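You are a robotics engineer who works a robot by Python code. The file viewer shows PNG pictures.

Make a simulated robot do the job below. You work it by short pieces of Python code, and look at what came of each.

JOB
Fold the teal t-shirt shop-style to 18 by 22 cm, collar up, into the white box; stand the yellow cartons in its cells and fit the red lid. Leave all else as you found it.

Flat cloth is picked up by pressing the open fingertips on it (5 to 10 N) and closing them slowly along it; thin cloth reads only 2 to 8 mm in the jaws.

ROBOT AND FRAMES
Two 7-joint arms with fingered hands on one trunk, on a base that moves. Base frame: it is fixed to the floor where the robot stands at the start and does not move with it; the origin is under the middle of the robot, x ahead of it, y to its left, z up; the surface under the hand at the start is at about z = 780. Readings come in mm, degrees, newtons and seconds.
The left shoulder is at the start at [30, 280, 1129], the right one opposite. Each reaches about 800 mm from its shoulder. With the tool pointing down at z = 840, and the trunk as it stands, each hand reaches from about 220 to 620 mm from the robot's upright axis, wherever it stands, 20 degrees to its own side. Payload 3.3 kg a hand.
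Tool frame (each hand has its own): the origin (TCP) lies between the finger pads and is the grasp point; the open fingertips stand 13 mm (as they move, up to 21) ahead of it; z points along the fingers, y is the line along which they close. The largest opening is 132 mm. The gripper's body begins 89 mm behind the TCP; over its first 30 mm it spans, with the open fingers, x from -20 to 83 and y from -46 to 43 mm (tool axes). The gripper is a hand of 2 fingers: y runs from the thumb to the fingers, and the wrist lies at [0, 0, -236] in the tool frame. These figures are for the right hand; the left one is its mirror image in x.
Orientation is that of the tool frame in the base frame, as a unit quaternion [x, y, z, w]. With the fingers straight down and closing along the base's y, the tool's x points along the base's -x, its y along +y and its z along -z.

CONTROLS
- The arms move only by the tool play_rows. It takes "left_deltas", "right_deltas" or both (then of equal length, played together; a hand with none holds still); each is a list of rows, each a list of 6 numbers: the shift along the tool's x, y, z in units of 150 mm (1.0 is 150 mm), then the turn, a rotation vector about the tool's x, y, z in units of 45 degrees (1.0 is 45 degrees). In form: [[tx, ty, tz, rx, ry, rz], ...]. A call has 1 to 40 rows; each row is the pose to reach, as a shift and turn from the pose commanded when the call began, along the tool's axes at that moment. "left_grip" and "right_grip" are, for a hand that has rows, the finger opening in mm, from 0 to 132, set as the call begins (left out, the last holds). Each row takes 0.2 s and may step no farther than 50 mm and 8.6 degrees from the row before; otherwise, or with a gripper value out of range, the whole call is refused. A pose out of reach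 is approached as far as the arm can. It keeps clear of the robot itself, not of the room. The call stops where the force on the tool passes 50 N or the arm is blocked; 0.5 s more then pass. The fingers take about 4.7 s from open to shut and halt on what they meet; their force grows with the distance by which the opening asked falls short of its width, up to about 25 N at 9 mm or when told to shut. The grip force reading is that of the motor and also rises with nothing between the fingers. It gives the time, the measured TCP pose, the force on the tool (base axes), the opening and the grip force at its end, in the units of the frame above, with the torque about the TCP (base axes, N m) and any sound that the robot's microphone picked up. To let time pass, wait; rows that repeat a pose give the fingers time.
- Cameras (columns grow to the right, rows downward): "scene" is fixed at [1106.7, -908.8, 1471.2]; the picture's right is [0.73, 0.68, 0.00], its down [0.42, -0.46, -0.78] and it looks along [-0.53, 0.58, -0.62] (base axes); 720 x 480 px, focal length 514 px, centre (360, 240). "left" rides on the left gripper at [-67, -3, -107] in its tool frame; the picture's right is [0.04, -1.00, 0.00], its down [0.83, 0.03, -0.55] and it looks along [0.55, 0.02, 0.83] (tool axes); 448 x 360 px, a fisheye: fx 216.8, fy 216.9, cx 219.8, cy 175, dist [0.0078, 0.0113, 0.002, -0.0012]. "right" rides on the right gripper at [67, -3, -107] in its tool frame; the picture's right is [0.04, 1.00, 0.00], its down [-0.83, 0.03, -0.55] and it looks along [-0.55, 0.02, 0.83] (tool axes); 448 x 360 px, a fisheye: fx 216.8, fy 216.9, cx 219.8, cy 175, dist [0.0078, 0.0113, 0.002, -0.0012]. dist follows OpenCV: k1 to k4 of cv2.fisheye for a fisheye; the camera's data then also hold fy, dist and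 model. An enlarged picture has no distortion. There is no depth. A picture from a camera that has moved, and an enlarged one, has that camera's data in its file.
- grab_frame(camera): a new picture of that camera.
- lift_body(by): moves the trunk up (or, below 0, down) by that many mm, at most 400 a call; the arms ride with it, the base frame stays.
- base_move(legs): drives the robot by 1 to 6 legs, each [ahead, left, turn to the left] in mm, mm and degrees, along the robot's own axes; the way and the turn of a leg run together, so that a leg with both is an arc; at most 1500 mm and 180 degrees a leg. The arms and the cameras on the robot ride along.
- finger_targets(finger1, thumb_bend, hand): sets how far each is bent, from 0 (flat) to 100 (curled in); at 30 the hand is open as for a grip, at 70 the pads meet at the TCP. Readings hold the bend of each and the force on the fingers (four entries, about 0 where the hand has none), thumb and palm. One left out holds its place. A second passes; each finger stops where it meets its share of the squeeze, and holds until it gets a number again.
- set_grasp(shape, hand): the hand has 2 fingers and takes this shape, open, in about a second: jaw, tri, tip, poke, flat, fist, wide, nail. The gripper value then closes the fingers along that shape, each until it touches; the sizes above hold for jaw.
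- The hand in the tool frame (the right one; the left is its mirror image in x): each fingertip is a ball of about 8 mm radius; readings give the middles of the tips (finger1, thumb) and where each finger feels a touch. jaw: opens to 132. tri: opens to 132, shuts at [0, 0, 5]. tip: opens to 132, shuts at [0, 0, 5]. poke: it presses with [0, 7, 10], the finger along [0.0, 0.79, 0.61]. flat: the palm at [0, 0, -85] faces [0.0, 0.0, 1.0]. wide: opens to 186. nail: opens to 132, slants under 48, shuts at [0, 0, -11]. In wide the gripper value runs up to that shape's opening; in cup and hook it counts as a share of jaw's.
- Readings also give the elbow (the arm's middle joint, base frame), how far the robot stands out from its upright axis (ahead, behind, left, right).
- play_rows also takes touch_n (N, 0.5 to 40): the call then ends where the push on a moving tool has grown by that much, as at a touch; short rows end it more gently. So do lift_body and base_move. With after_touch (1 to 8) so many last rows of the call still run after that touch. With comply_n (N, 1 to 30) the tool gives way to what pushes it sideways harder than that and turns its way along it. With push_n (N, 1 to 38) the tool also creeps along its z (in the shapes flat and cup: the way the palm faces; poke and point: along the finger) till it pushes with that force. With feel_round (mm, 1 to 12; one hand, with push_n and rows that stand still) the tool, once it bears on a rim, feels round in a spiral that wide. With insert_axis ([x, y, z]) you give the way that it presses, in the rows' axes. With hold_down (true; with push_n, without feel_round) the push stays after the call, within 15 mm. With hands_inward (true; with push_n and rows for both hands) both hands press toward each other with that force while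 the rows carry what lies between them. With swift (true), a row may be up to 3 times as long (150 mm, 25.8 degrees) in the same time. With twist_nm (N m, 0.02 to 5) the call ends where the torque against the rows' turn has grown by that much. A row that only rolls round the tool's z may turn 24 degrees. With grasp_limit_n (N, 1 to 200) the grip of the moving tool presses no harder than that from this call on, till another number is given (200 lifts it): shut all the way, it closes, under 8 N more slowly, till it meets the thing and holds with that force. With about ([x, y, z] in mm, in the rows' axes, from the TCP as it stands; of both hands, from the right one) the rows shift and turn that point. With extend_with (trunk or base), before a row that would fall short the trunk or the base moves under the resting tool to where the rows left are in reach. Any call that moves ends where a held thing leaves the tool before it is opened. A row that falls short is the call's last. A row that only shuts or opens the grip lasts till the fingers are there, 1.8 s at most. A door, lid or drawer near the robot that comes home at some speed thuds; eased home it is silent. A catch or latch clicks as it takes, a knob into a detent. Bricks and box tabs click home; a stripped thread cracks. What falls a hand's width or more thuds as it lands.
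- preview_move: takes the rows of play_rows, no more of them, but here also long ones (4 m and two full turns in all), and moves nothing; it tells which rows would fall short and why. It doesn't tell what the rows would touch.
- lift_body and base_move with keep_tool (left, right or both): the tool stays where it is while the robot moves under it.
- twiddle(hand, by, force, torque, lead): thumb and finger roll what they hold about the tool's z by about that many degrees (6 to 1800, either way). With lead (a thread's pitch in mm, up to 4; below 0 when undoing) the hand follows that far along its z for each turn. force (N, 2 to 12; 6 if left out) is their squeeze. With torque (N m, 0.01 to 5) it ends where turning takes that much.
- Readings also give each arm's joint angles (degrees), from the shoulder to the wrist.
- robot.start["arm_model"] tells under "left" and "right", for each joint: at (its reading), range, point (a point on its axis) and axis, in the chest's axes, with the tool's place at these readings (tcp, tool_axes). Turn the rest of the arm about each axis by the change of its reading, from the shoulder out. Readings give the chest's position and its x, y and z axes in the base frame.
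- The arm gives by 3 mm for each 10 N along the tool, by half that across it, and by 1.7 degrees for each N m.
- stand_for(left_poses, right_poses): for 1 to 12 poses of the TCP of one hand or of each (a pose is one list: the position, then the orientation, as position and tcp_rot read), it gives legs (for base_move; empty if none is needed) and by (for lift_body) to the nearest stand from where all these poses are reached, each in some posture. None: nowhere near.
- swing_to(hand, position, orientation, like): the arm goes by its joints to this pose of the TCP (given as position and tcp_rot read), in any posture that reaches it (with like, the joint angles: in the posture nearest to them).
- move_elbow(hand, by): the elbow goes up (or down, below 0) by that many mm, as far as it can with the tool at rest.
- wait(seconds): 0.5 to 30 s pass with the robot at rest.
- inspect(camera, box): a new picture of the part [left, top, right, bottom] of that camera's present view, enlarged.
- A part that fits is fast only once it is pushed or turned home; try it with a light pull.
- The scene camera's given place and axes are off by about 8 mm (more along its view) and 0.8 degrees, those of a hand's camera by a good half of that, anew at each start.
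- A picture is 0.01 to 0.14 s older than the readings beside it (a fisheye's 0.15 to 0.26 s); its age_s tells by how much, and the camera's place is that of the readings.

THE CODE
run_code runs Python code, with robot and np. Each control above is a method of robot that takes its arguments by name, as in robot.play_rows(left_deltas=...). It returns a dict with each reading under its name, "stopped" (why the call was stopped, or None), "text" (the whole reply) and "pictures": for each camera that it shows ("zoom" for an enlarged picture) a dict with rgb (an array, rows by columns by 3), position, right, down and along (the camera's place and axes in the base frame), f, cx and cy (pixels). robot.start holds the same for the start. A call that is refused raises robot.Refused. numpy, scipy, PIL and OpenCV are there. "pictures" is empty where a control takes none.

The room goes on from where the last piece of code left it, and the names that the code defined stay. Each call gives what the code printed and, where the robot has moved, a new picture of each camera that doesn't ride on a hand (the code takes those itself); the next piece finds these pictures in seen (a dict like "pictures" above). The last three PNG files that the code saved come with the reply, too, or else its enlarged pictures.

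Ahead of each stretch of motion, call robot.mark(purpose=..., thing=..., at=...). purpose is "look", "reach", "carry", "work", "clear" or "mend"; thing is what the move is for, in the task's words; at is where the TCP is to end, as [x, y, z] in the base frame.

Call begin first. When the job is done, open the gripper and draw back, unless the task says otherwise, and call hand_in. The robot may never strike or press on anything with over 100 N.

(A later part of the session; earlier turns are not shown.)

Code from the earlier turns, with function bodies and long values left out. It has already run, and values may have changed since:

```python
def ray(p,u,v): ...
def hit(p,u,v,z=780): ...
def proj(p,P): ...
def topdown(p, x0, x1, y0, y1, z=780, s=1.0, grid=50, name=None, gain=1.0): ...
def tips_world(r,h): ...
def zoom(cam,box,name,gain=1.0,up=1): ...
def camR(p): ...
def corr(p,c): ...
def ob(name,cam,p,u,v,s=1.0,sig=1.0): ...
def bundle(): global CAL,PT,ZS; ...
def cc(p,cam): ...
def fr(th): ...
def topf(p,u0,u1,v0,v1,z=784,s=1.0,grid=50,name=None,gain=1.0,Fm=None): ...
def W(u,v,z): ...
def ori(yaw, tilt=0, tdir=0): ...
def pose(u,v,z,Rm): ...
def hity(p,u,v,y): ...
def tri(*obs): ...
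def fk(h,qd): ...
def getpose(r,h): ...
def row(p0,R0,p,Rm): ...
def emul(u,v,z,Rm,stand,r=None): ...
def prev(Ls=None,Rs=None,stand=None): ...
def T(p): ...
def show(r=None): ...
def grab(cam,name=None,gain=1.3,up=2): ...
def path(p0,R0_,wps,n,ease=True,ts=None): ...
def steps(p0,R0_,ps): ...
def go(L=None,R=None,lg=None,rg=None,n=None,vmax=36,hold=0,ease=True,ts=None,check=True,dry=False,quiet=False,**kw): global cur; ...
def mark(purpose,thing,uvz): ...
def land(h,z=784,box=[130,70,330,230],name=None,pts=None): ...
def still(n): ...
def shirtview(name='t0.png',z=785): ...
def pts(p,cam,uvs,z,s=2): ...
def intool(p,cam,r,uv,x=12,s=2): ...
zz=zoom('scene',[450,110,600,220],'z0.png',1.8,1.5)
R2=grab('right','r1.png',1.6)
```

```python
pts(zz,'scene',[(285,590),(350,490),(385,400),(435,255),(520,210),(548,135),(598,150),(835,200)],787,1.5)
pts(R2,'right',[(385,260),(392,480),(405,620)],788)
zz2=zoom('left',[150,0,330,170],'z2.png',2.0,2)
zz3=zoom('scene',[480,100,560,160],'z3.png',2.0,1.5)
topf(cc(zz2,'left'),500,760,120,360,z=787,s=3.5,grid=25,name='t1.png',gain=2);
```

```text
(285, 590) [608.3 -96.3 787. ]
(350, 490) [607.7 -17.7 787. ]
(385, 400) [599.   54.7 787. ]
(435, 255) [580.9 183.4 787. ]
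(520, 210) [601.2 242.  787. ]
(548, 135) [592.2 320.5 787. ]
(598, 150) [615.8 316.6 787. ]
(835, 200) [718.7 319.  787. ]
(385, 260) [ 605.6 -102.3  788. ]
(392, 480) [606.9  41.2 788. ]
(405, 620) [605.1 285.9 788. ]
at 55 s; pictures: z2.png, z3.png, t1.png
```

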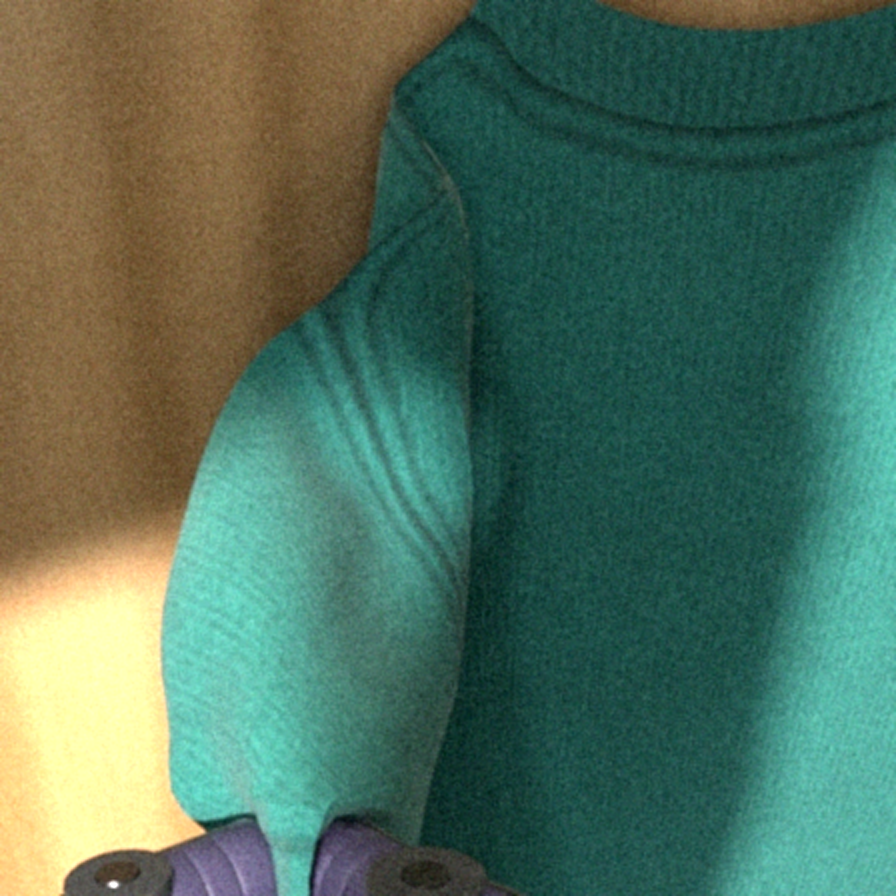

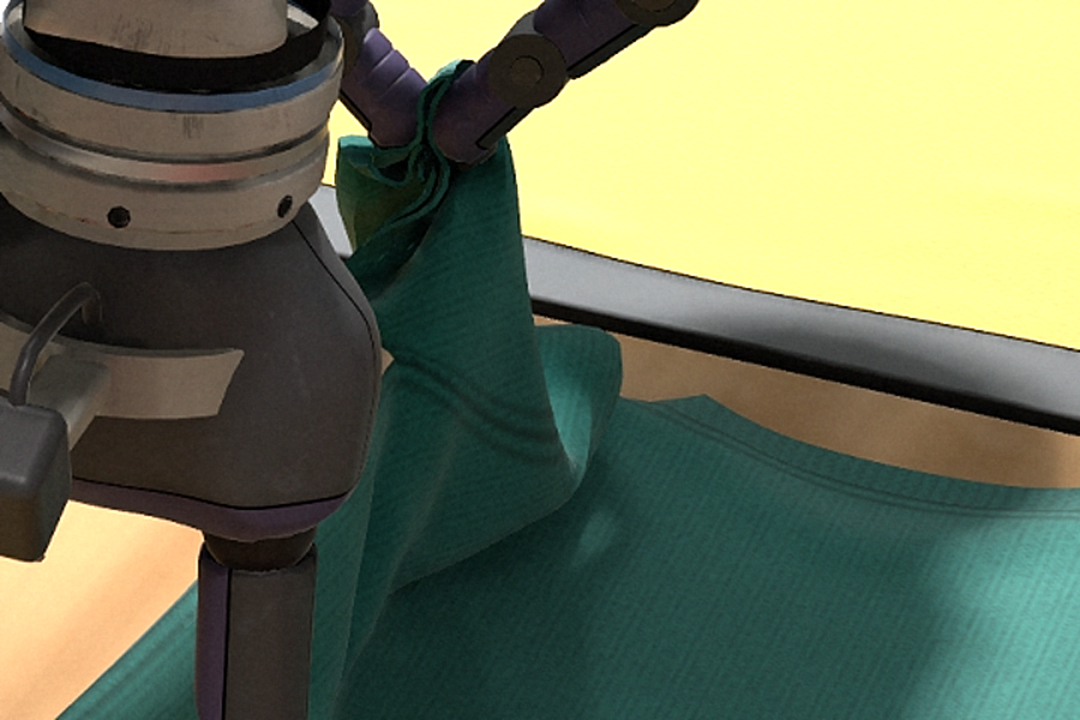

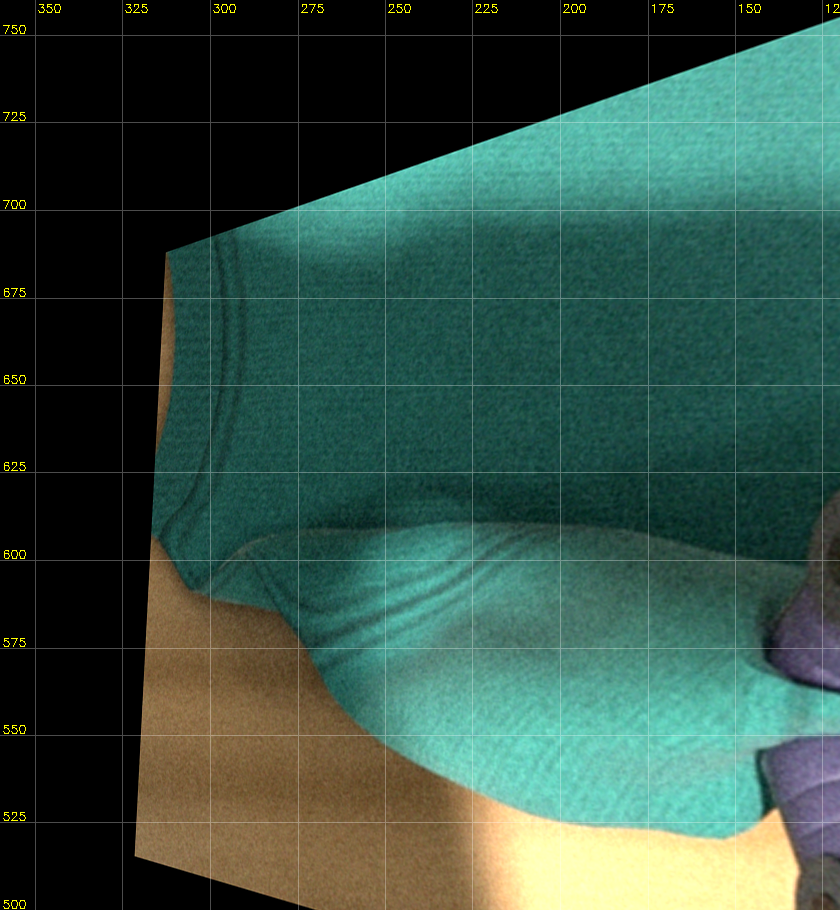

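```python
mark('work','teal t-shirt',(520,182,903))
go(L=[(520,182,903,ori(80,0,0))],R=[(571,-105,849,ori(90,0,0))],n=5)
zz2=zoom('left',[150,0,380,200],'z2.png',2.0,2)
zz3=zoom('scene',[450,100,570,190],'z3.png',2.0,1.5)
topf(cc(zz2,'left'),480,740,120,360,z=787,s=3.5,grid=25,name='t1.png',gain=2);
```

```text
rows 5
t 56.1 stopped None
left uvz [519.9 181.6 902.5] z [0.01, 0.0, -1.0] y [-0.99, 0.17, -0.01] F [-0.  -0.1  0. ] w 6.8 gf 25.4 tips [[0.3, 14.7, 2.5], [0.3, 0.3, 3.3]] ff [0.0, 0.0, 0.0, 0.0, 0.1, 0.0] q [123.8, 22.6, -103.0, 137.7, -68.5, 18.3, 15.3]
right uvz [ 570.8 -105.1  848.9] z [-0.01, -0.0, -1.0] y [-1.0, -0.0, 0.01] F [-0.   0.2 -0.3] w 0.0 gf 25.2 tips [[0.3, 9.6, 6.6], [-0.4, 1.7, 1.1]] ff [0.0, 0.0, 0.0, 0.0, 0.0, 0.0] q [125.0, 5.4, -123.7, 118.4, -49.4, 15.5, 18.7]
base [254.8  11.4] 0.02 chest [ 269.2   10.9 1129.5]
   left joints allow a turn about the tool's z of [180.0, -150.0]
   right joints allow a turn about the tool's z of [160.0, -190.0]
at 57 s; pictures: scene, z2.png, z3.png, t1.png
```

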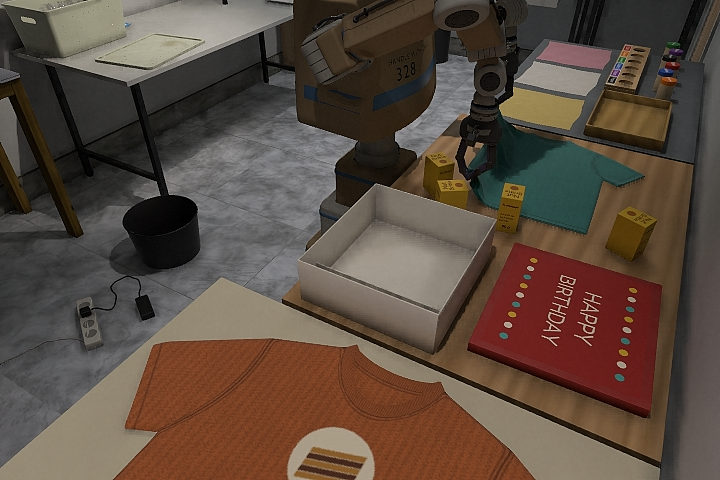

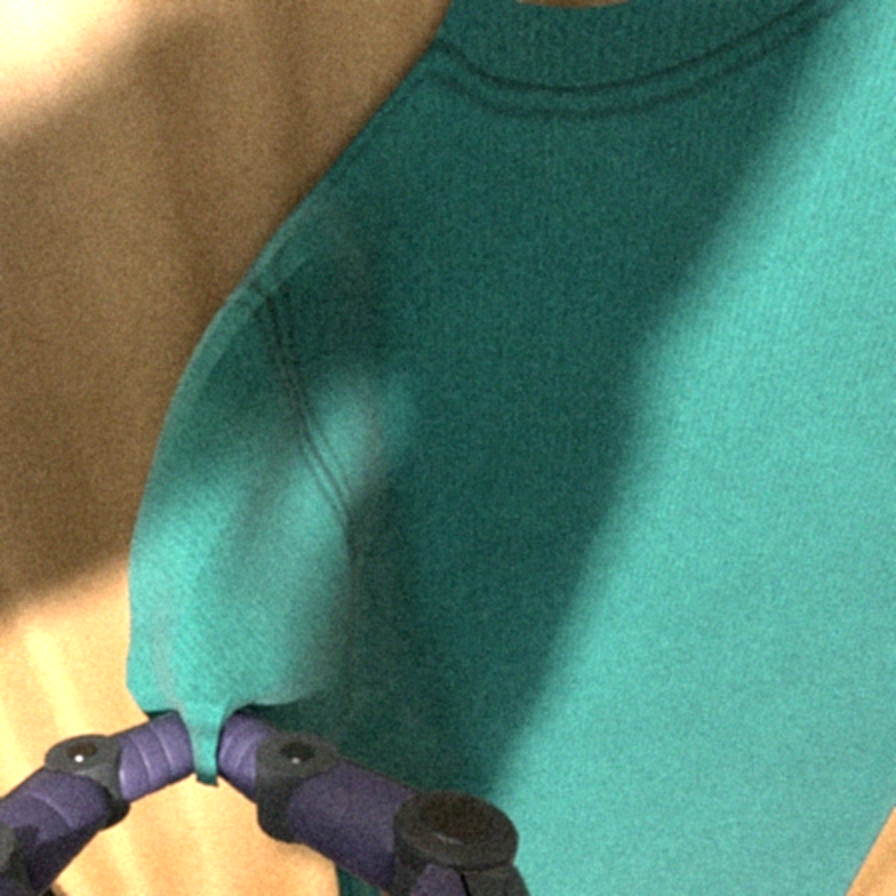

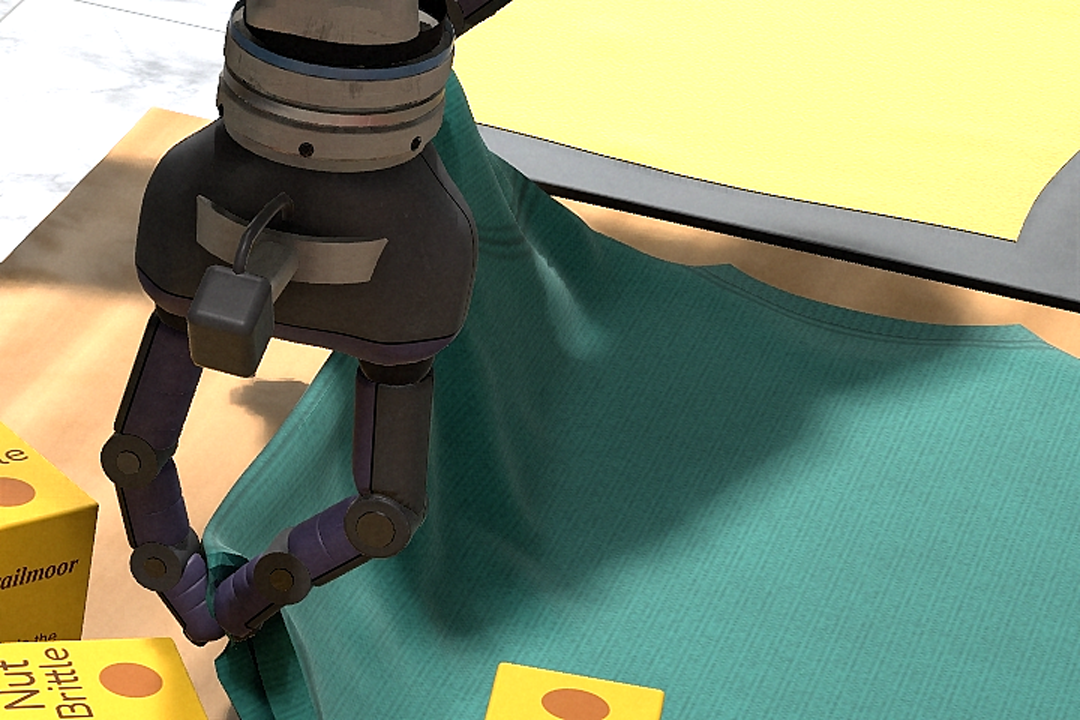

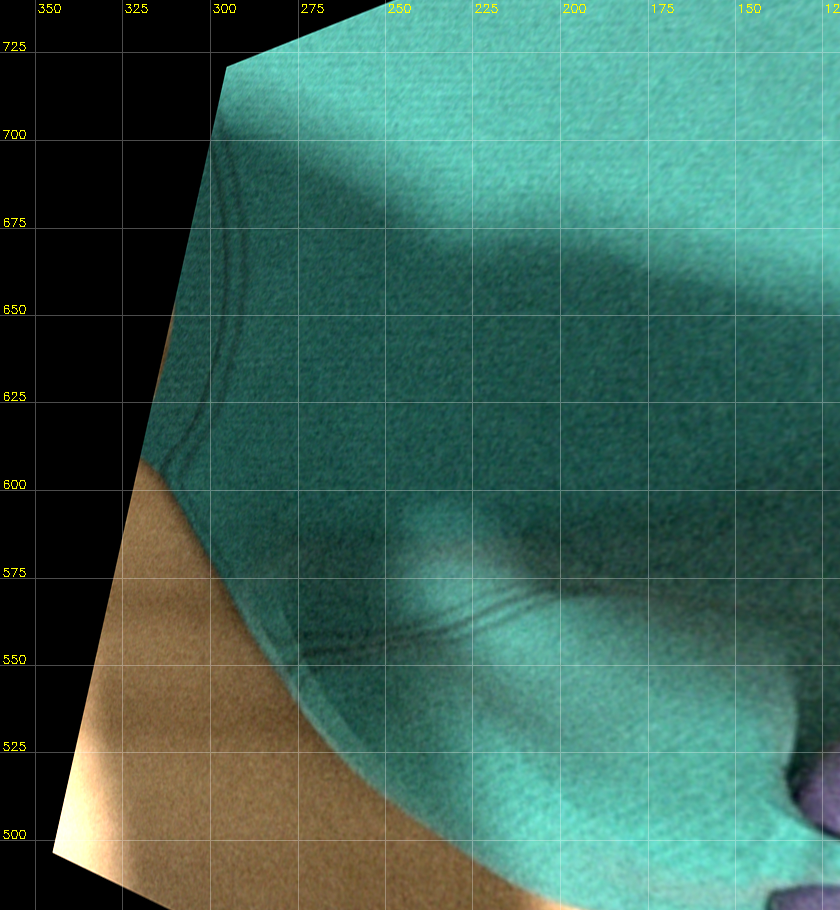

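```python
mark('work','teal t-shirt',(688,184,814))
go(L=[(578,182,911,ori(95,0,0)),(655,183,876,ori(120,-6,30)),(688,184,815,ori(145,-12,50))],
   R=[(590,-106,852,ori(90,-4,0)),(626,-106,834,ori(90,-15,0)),(647,-105,806,ori(90,-24,0))],n=14,ts=[0,0.28,0.66,1])
zz=zoom('scene',[450,110,600,220],'z0.png',1.8,1.5)
R2=grab('right','r1.png',1.6); L2=grab('left','l1.png',1.6);
```

```text
rows 14
t 60.6 stopped None
left uvz [687.8 185.  815. ] z [-0.13, -0.16, -0.98] y [-0.56, -0.8, 0.21] F [-0.1 -0.1  0.1] w 6.1 gf 24.6 tips [[0.2, 14.3, 3.6], [0.3, 0.3, 3.3]] ff [0.1, 0.0, 0.0, 0.1, 0.0, 0.1] q [104.7, 18.0, -116.5, 78.9, -65.0, 26.4, 27.7]
right uvz [ 647.3 -105.5  806.8] z [-0.41, 0.0, -0.91] y [-0.91, -0.0, 0.41] F [-0.1 -0.4  0. ] w 0.0 gf 25.0 tips [[0.3, 9.6, 6.6], [-0.4, 1.7, 1.1]] ff [0.0, 0.1, 0.0, 0.0, 0.0, 0.1] q [106.1, -9.6, -141.2, 58.9, -56.1, 59.8, -20.1]
base [254.8  11.4] 0.02 chest [ 270.3   11.1 1129.3]
   left joints allow a turn about the tool's z of [210.0, -150.0]
   right joints allow a turn about the tool's z of [220.0, -160.0]
at 63 s; pictures: scene, z0.png, r1.png, l1.png
```

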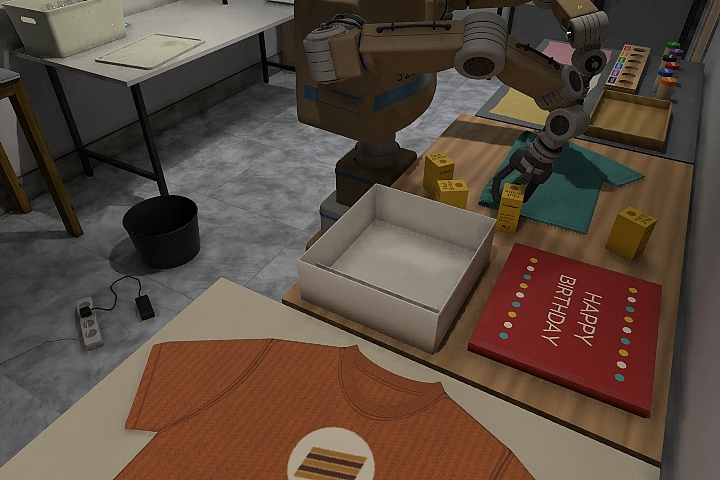

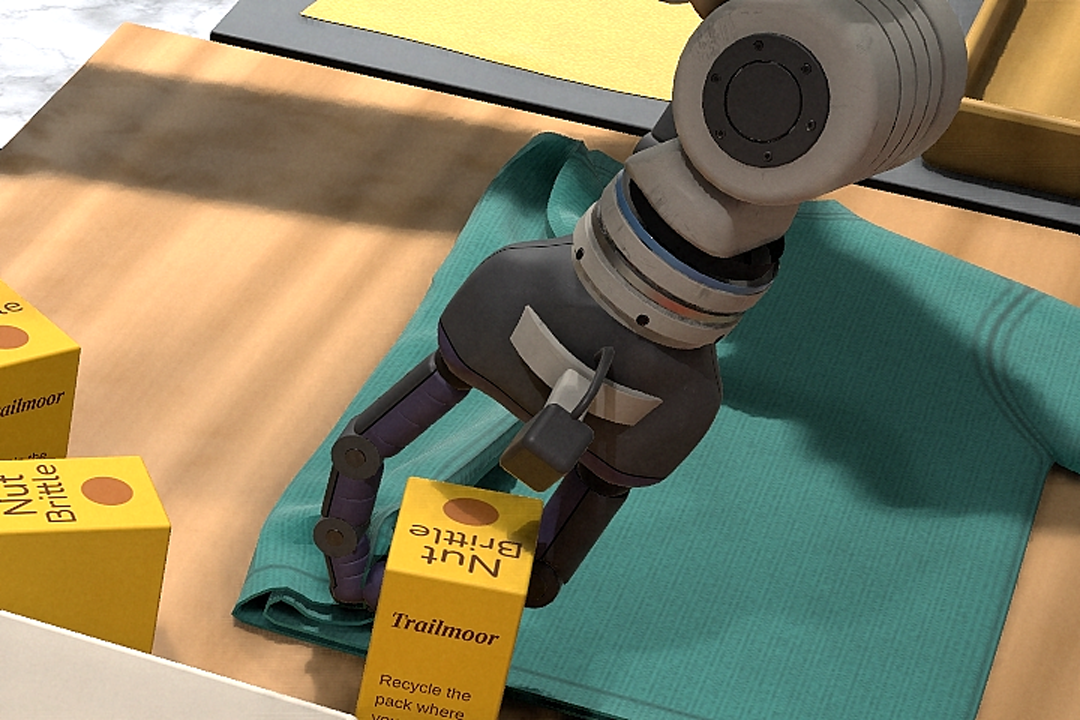

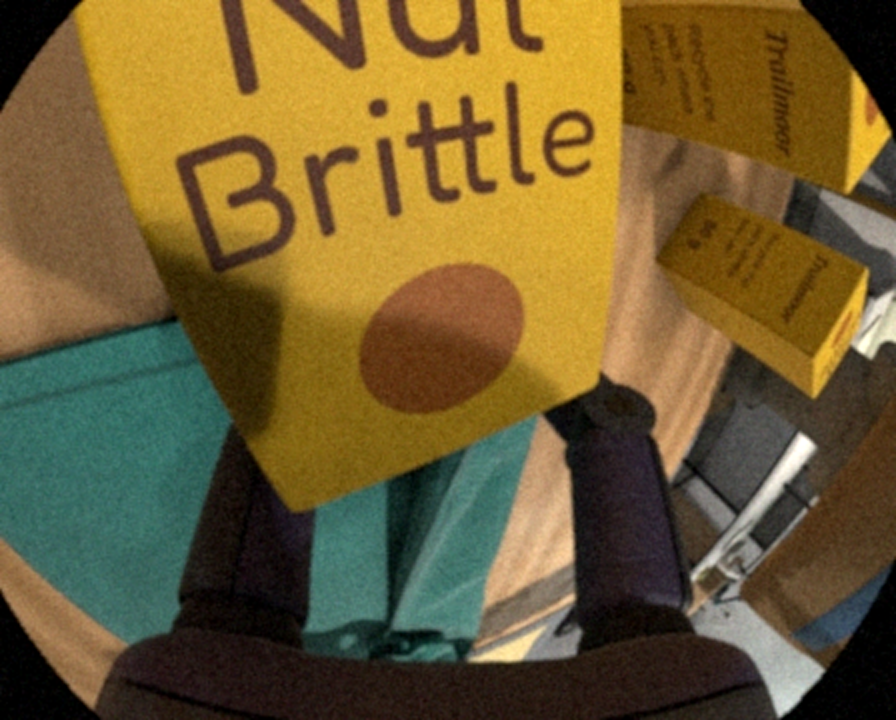

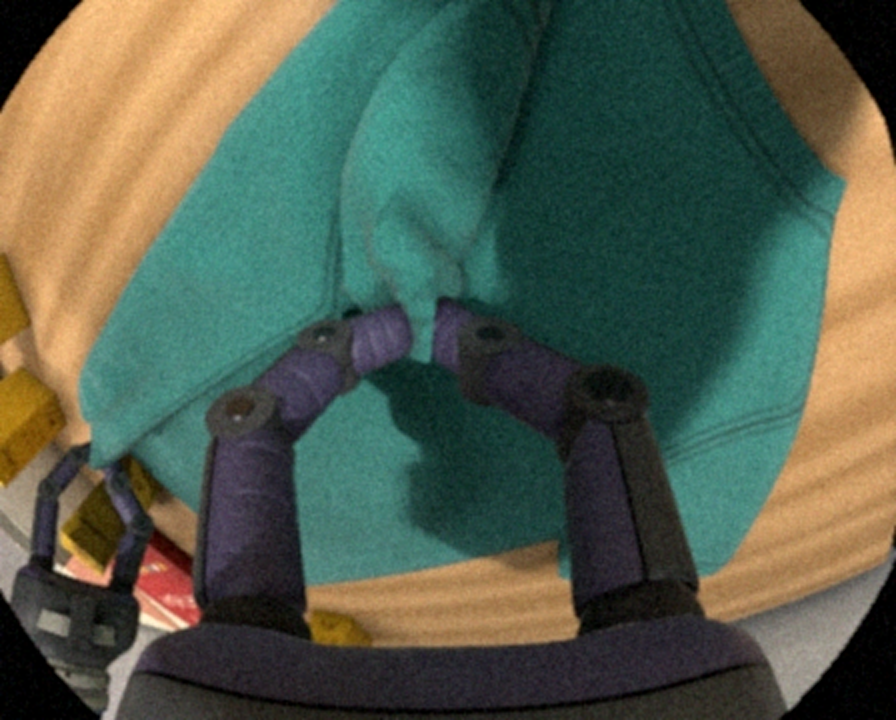

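```python
shirtview(z=788)
zz2=zoom('left',[120,0,330,190],'z2.png',2.0,2)
topf(cc(zz2,'left'),520,780,60,360,z=790,s=3,grid=25,name='t1.png',gain=2);
```

```text
at 66 s; pictures: t0.png, z2.png, t1.png
```

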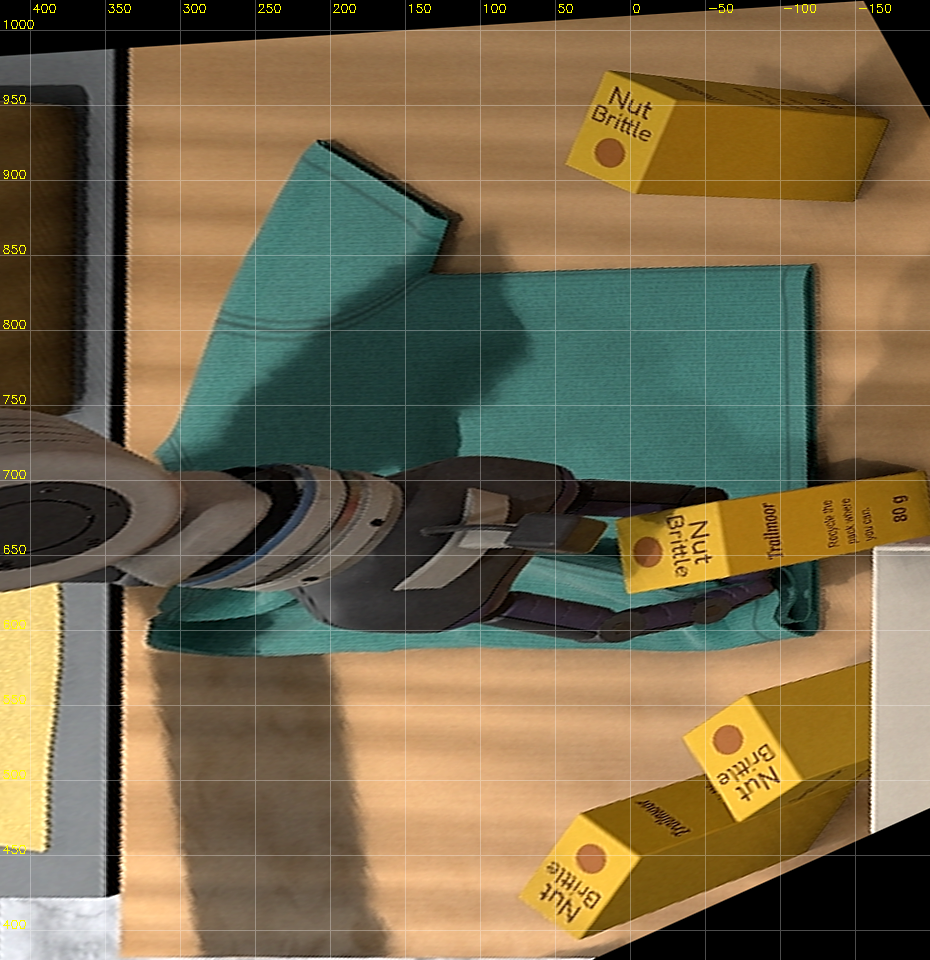

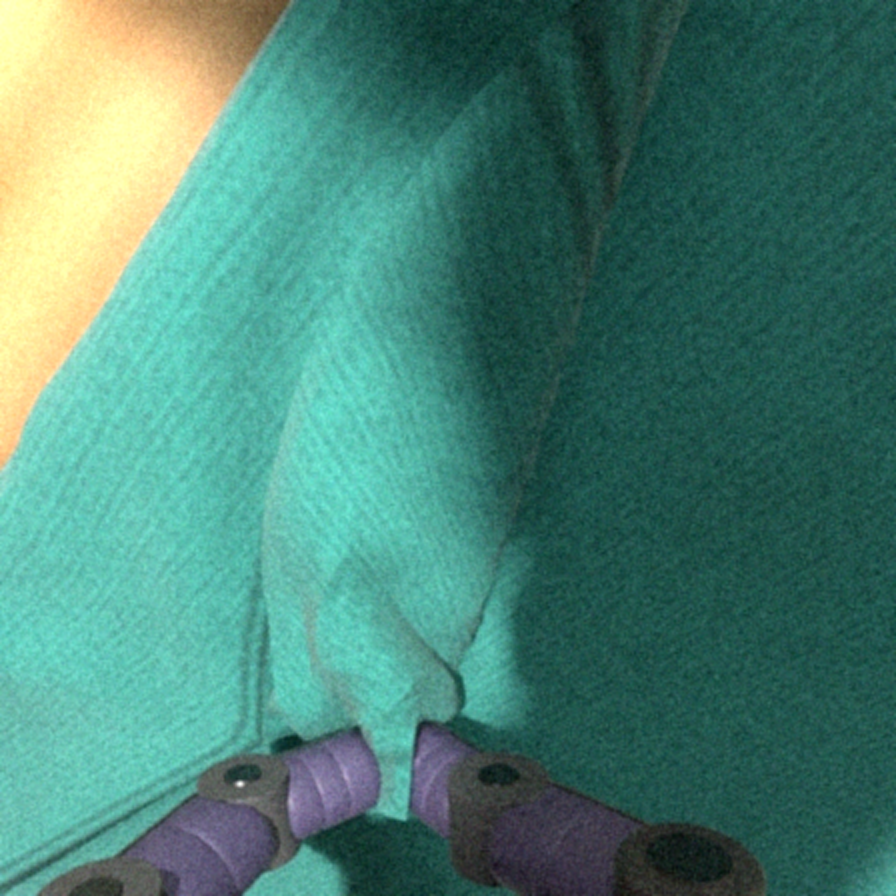

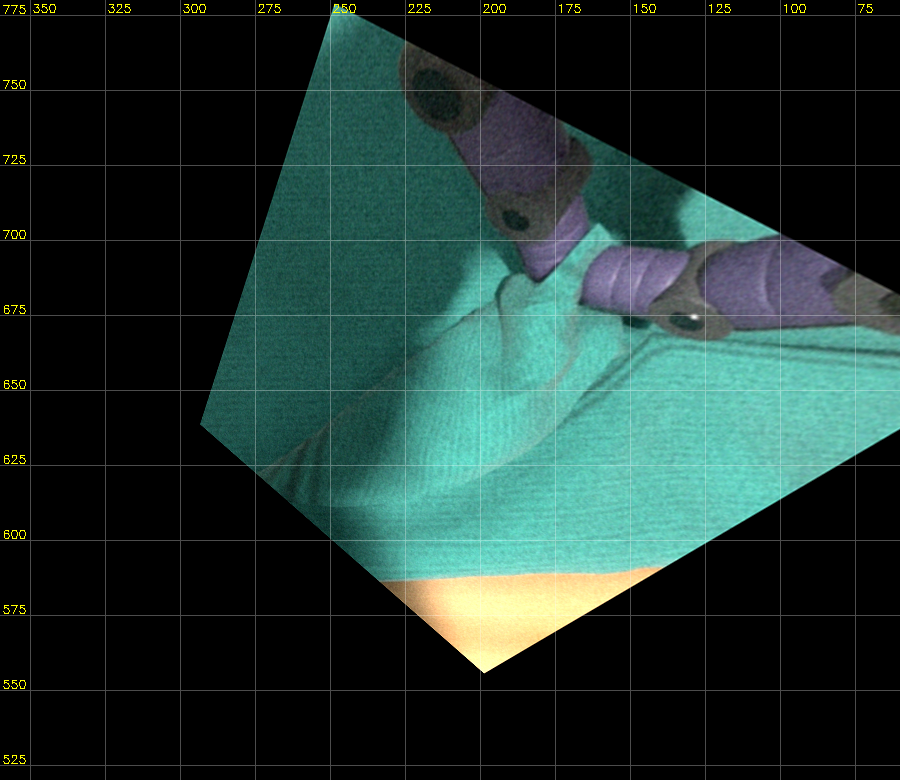

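```python
go(L=[(708,192,815,ori(145,-28,70))],n=4,quiet=True)
mark('clear','teal t-shirt',(750,255,850))
cur=robot.play_rows(left_deltas=still(2),right_deltas=still(2),left_grip=30,right_grip=20); show()
zz=zoom('scene',[450,110,600,220],'z0.png',1.8,1.5)
L2=grab('left','l1.png',1.6);
```

```text
t 68.7 stopped None
left uvz [708.3 192.  814.5] z [-0.17, -0.44, -0.88] y [-0.53, -0.71, 0.46] F [-0.2 -0.  -0.1] w 29.5 gf 0.0 tips [[-0.8, 22.9, 6.1], [-0.4, -24.2, 4.3]] ff [0.1, 0.0, 0.0, 0.1, 0.0, 0.1] q [99.4, 26.4, -114.9, 70.1, -57.0, 37.9, 15.7]
right uvz [ 646.9 -104.8  806.4] z [-0.41, 0.0, -0.91] y [-0.91, -0.0, 0.41] F [-0.  -0.1  0.2] w 20.6 gf 0.0 tips [[-0.3, 17.8, 5.2], [-0.4, -19.3, 5.1]] ff [0.1, 0.1, 0.0, 0.0, 0.1, 0.0] q [106.1, -9.6, -141.2, 58.9, -56.1, 59.8, -20.0]
base [254.8  11.4] 0.02 chest [ 270.5   11.4 1129.2]
   left joints allow a turn about the tool's z of [210.0, -170.0]
   right joints allow a turn about the tool's z of [220.0, -160.0]
at 69 s; pictures: scene, z0.png, l1.png
```

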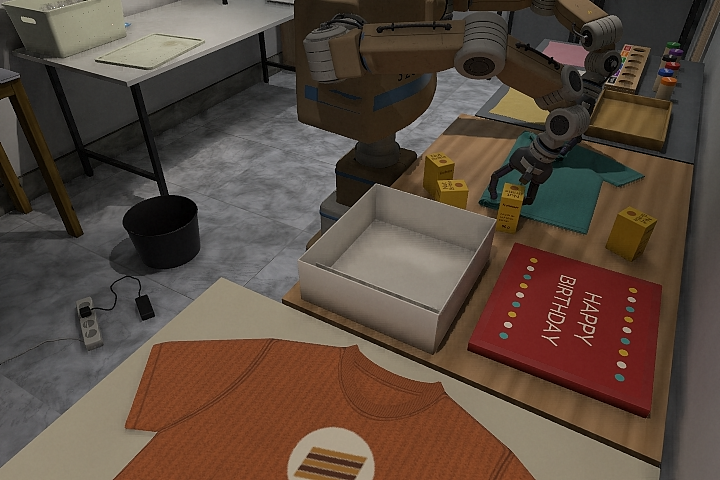

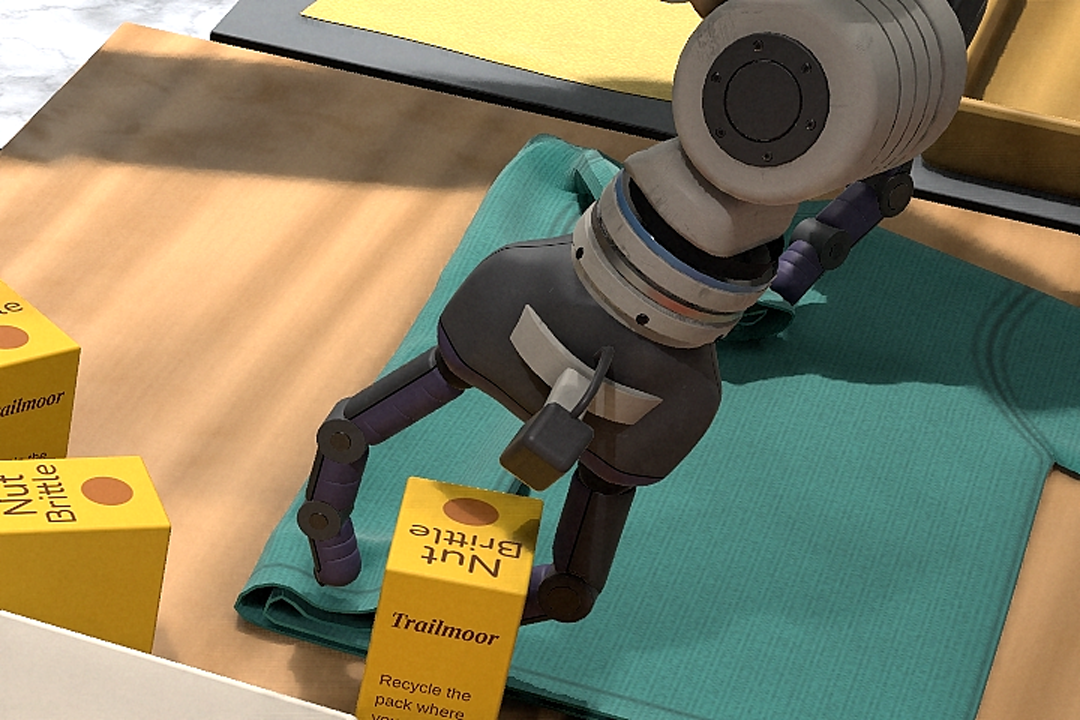

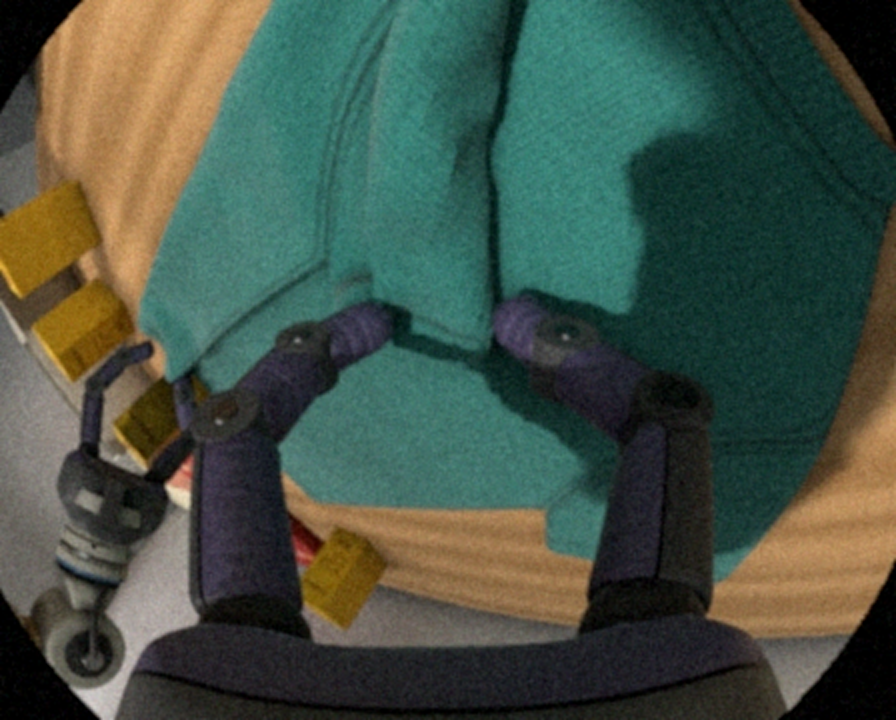

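```python
zs=zoom('scene',[560,150,665,240],'z0.png',1.8,1.5)
L2=grab('left')
zz2=zoom('left',[130,220,400,340],'z2.png',2.0,2)
OLf=ori(135,42,-45); ORf=ori(45,24,45)
for t in (30,36,42,48):
    print(t); prev([(880,200,860,ori(135,t,-45)),(903,195,794,ori(135,t,-45))],[(810,-101,860,ori(45,t-14,45)),(824,-95,794,ori(45,t-14,45))])
```

```text
30
every row is in reach
36
every row is in reach
42
every row is in reach
48
every row is in reach
at 69 s; pictures: scene, z0.png, z2.png
```

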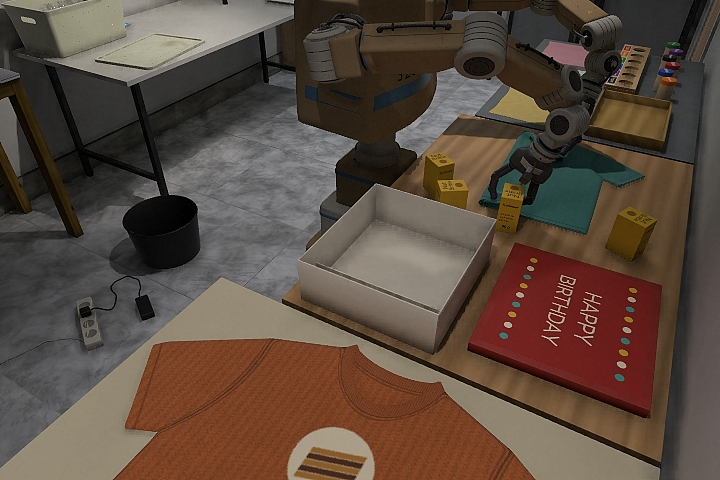

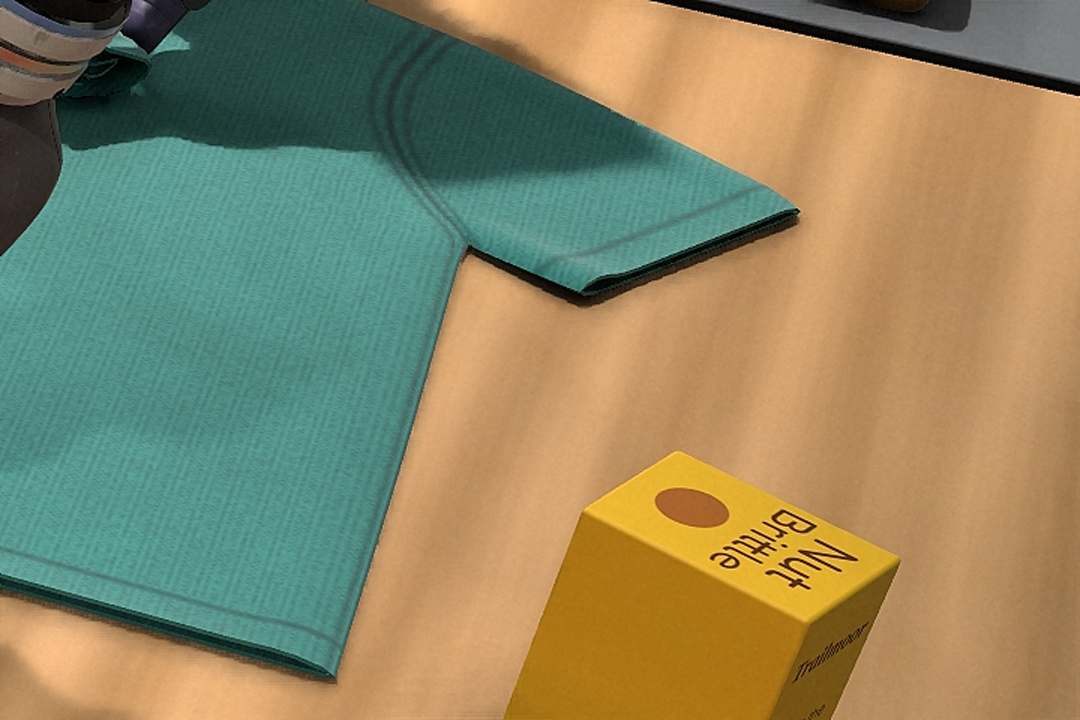

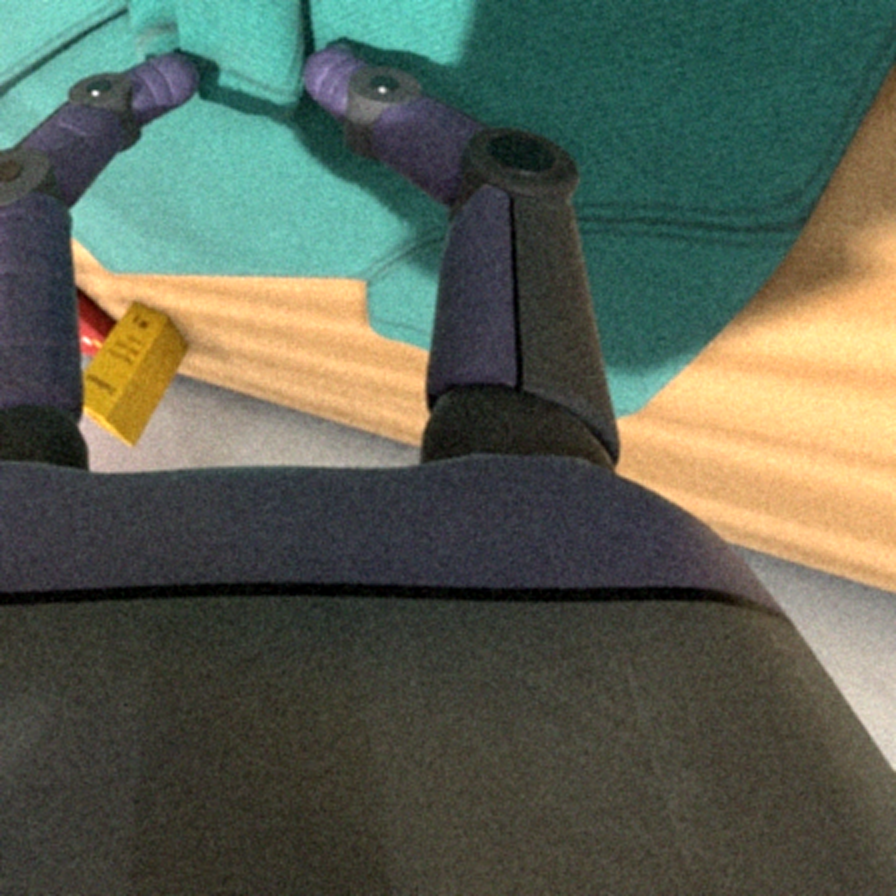

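```python
pts(zs,'scene',[(798,211),(583,292),(468,246),(336,677)],785,1.5)
OLf=ori(135,33,-45); ORf=ori(45,19,45)
mark('reach','teal t-shirt',(902,196,815))
go(L=[(722,208,852,ori(143,-22,65)),(815,205,865,ori(138,22,-60)),(900,198,817,OLf)],
   R=[(668,-103,838,ori(88,-14,0)),(750,-97,862,ori(65,5,45)),(822,-97,817,ORf)],lg=20,rg=20,n=14,ts=[0,0.22,0.6,1])
land('left',pts=[(926,211,785)],box=[150,90,310,230]); land('right',pts=[(843,-117,785)],box=[150,90,310,230]); shirtview(z=788);
```

```text
(798, 211) [927.4 213.1 785. ]
(583, 292) [874.4 127.4 785. ]
(468, 246) [838.6 138.6 785. ]
(336, 677) [ 844.5 -116.3  785. ]
rows 15
t 73.1 stopped None
left uvz [900.  198.6 818.5] z [0.39, -0.39, -0.84] y [-0.71, -0.7, -0.0] F [0.  0.1 0. ] w 19.3 gf 0.0 tips [[-0.3, 18.0, 5.5], [0.3, -19.1, 4.7]] ff [0.1, 0.0, 0.0, 0.0, 0.1, 0.0] q [94.3, 16.0, -118.0, 43.9, -35.3, 24.6, -0.2]
right uvz [821.9 -97.7 817.6] z [0.23, 0.23, -0.94] y [-0.71, 0.71, -0.0] F [-0.1  0.9  0.3] w 20.2 gf 0.1 tips [[-0.3, 17.8, 5.2], [-0.4, -19.3, 5.1]] ff [0.1, 0.1, 0.0, 0.0, 0.1, 0.1] q [100.7, 6.8, -117.4, 58.2, -51.2, 16.5, 14.4]
base [254.8  11.4] 0.02 chest [ 270.9   10.9 1129. ]
   left joints allow a turn about the tool's z of [190.0, -210.0]
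   right joints allow a turn about the tool's z of [270.0, -210.0]
at 73 s; pictures: scene, l2.png, r2.png, t0.png
```

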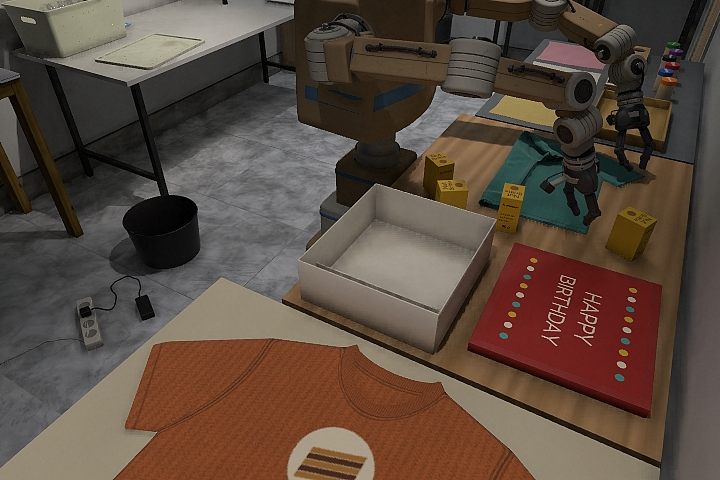

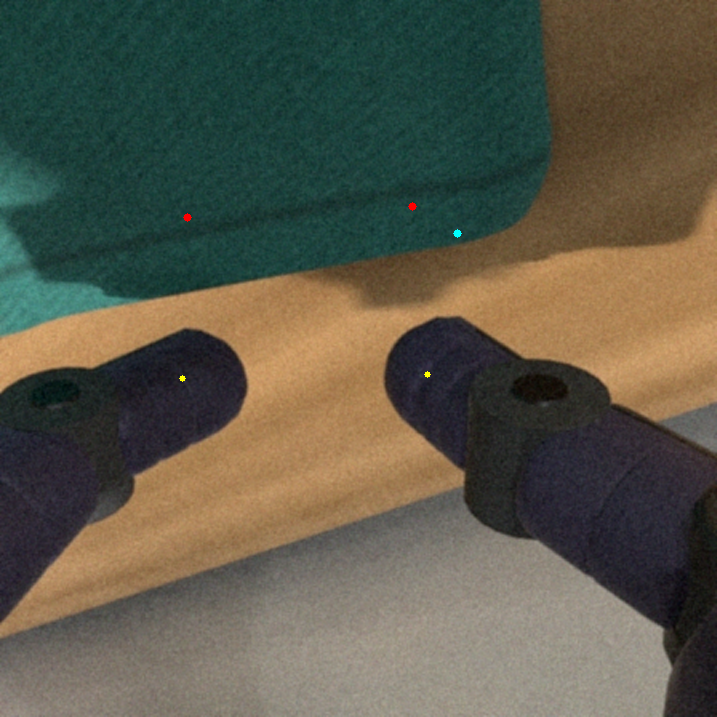

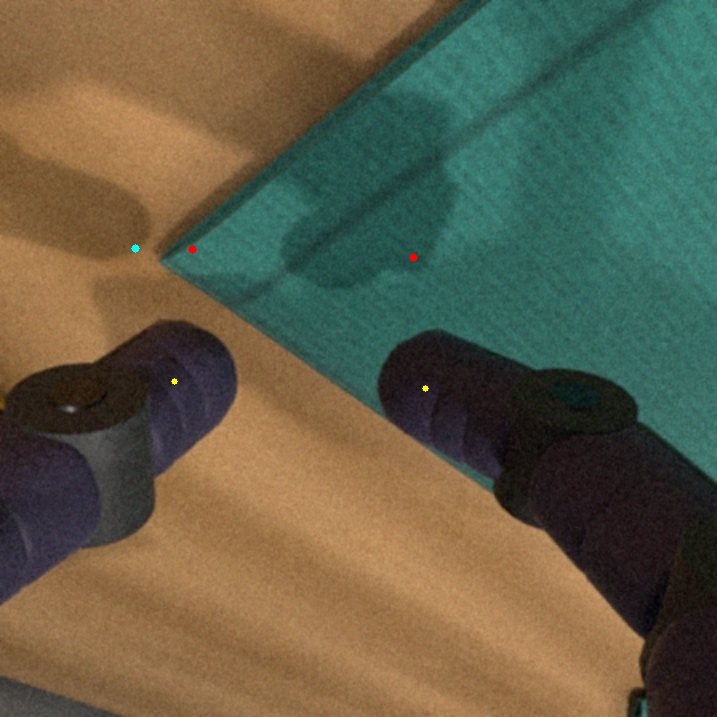

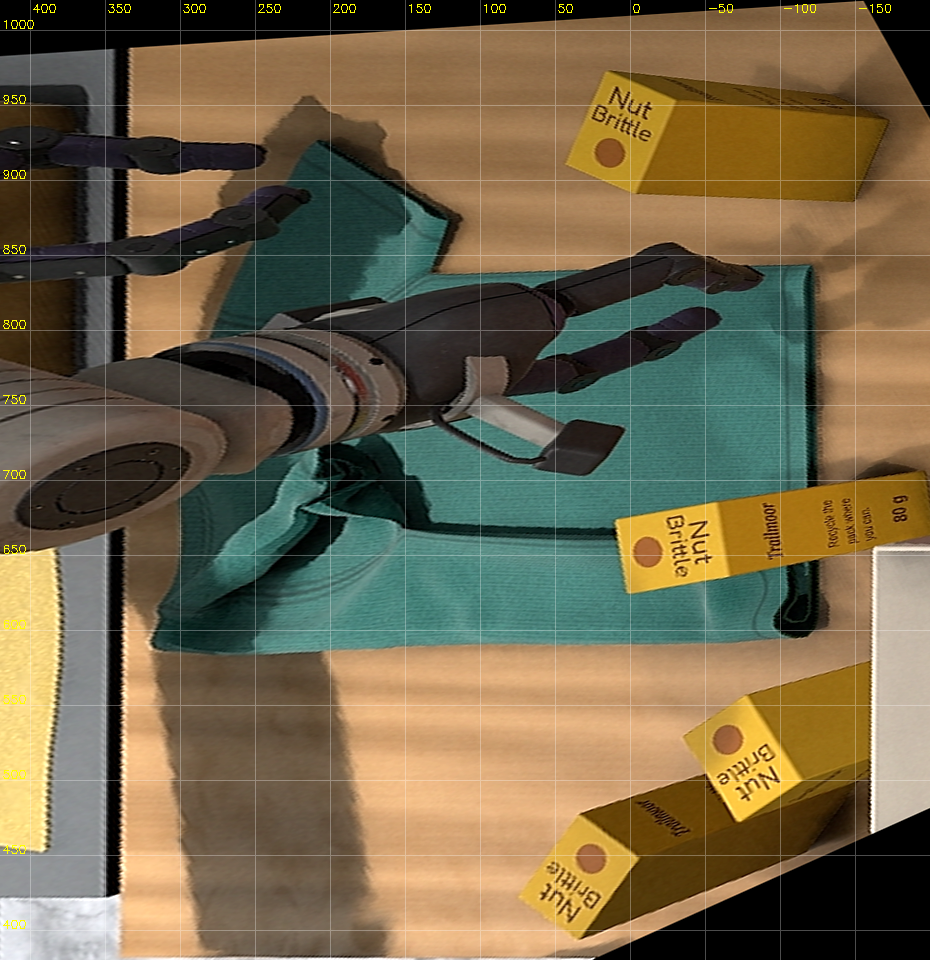

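```python
zl_=land('left',box=[150,90,310,230]); zr_=land('right',box=[150,90,310,230])
for z in (784,790): pts(zl_,'left',[(540,215),(543,50),(300,273),(60,320)],z,1.6)
pts(zr_,'right',[(160,260),(400,428),(400,65)],784,1.6)
print(tri((cc(zl_,'left'),532/1.6,215/1.6),(cc(zs,'scene'),798/1.5,211/1.5)))
print([T(t) for t in tips_world(cur,'left')],[T(t) for t in tips_world(cur,'right')])
zz=zoom('scene',[490,120,580,185],'z0.png',2.0,1.5)
L2=grab('left','l1.png',1.6)
zz4=zoom('scene',[595,140,685,200],'z1.png',2.0,1.5)
print(proj(cc(zz4,'scene'),tips_world(cur,'left'))*1.5)
```

```text
(540, 215) [933.6 222.6 784. ]
(543, 50) [903.8 242.9 784. ]
(300, 273) [914.4 183.8 784. ]
(60, 320) [889.2 140.9 784. ]
(540, 215) [926.1 226.6 790. ]
(543, 50) [898.3 245.6 790. ]
(300, 273) [908.2 190.5 790. ]
(60, 320) [884.6 150.4 790. ]
(160, 260) [ 842.8 -112.2  784. ]
(400, 428) [841.5 -48.2 784. ]
(400, 65) [ 791.  -112.6  784. ]
(array([849.6, 438. , 783. ]), [np.float64(2.7367471421326672), np.float64(2.7367471421326823)])
[array([889.2, 184. , 813.7]), array([915.6, 210.1, 814.7])] [array([810.7, -83.7, 812.8]), array([ 836.9, -109.9,  812.9])]
[[430.7 334.5]
 [582.2 306.9]]
at 73 s; pictures: z0.png, l1.png, z1.png
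```

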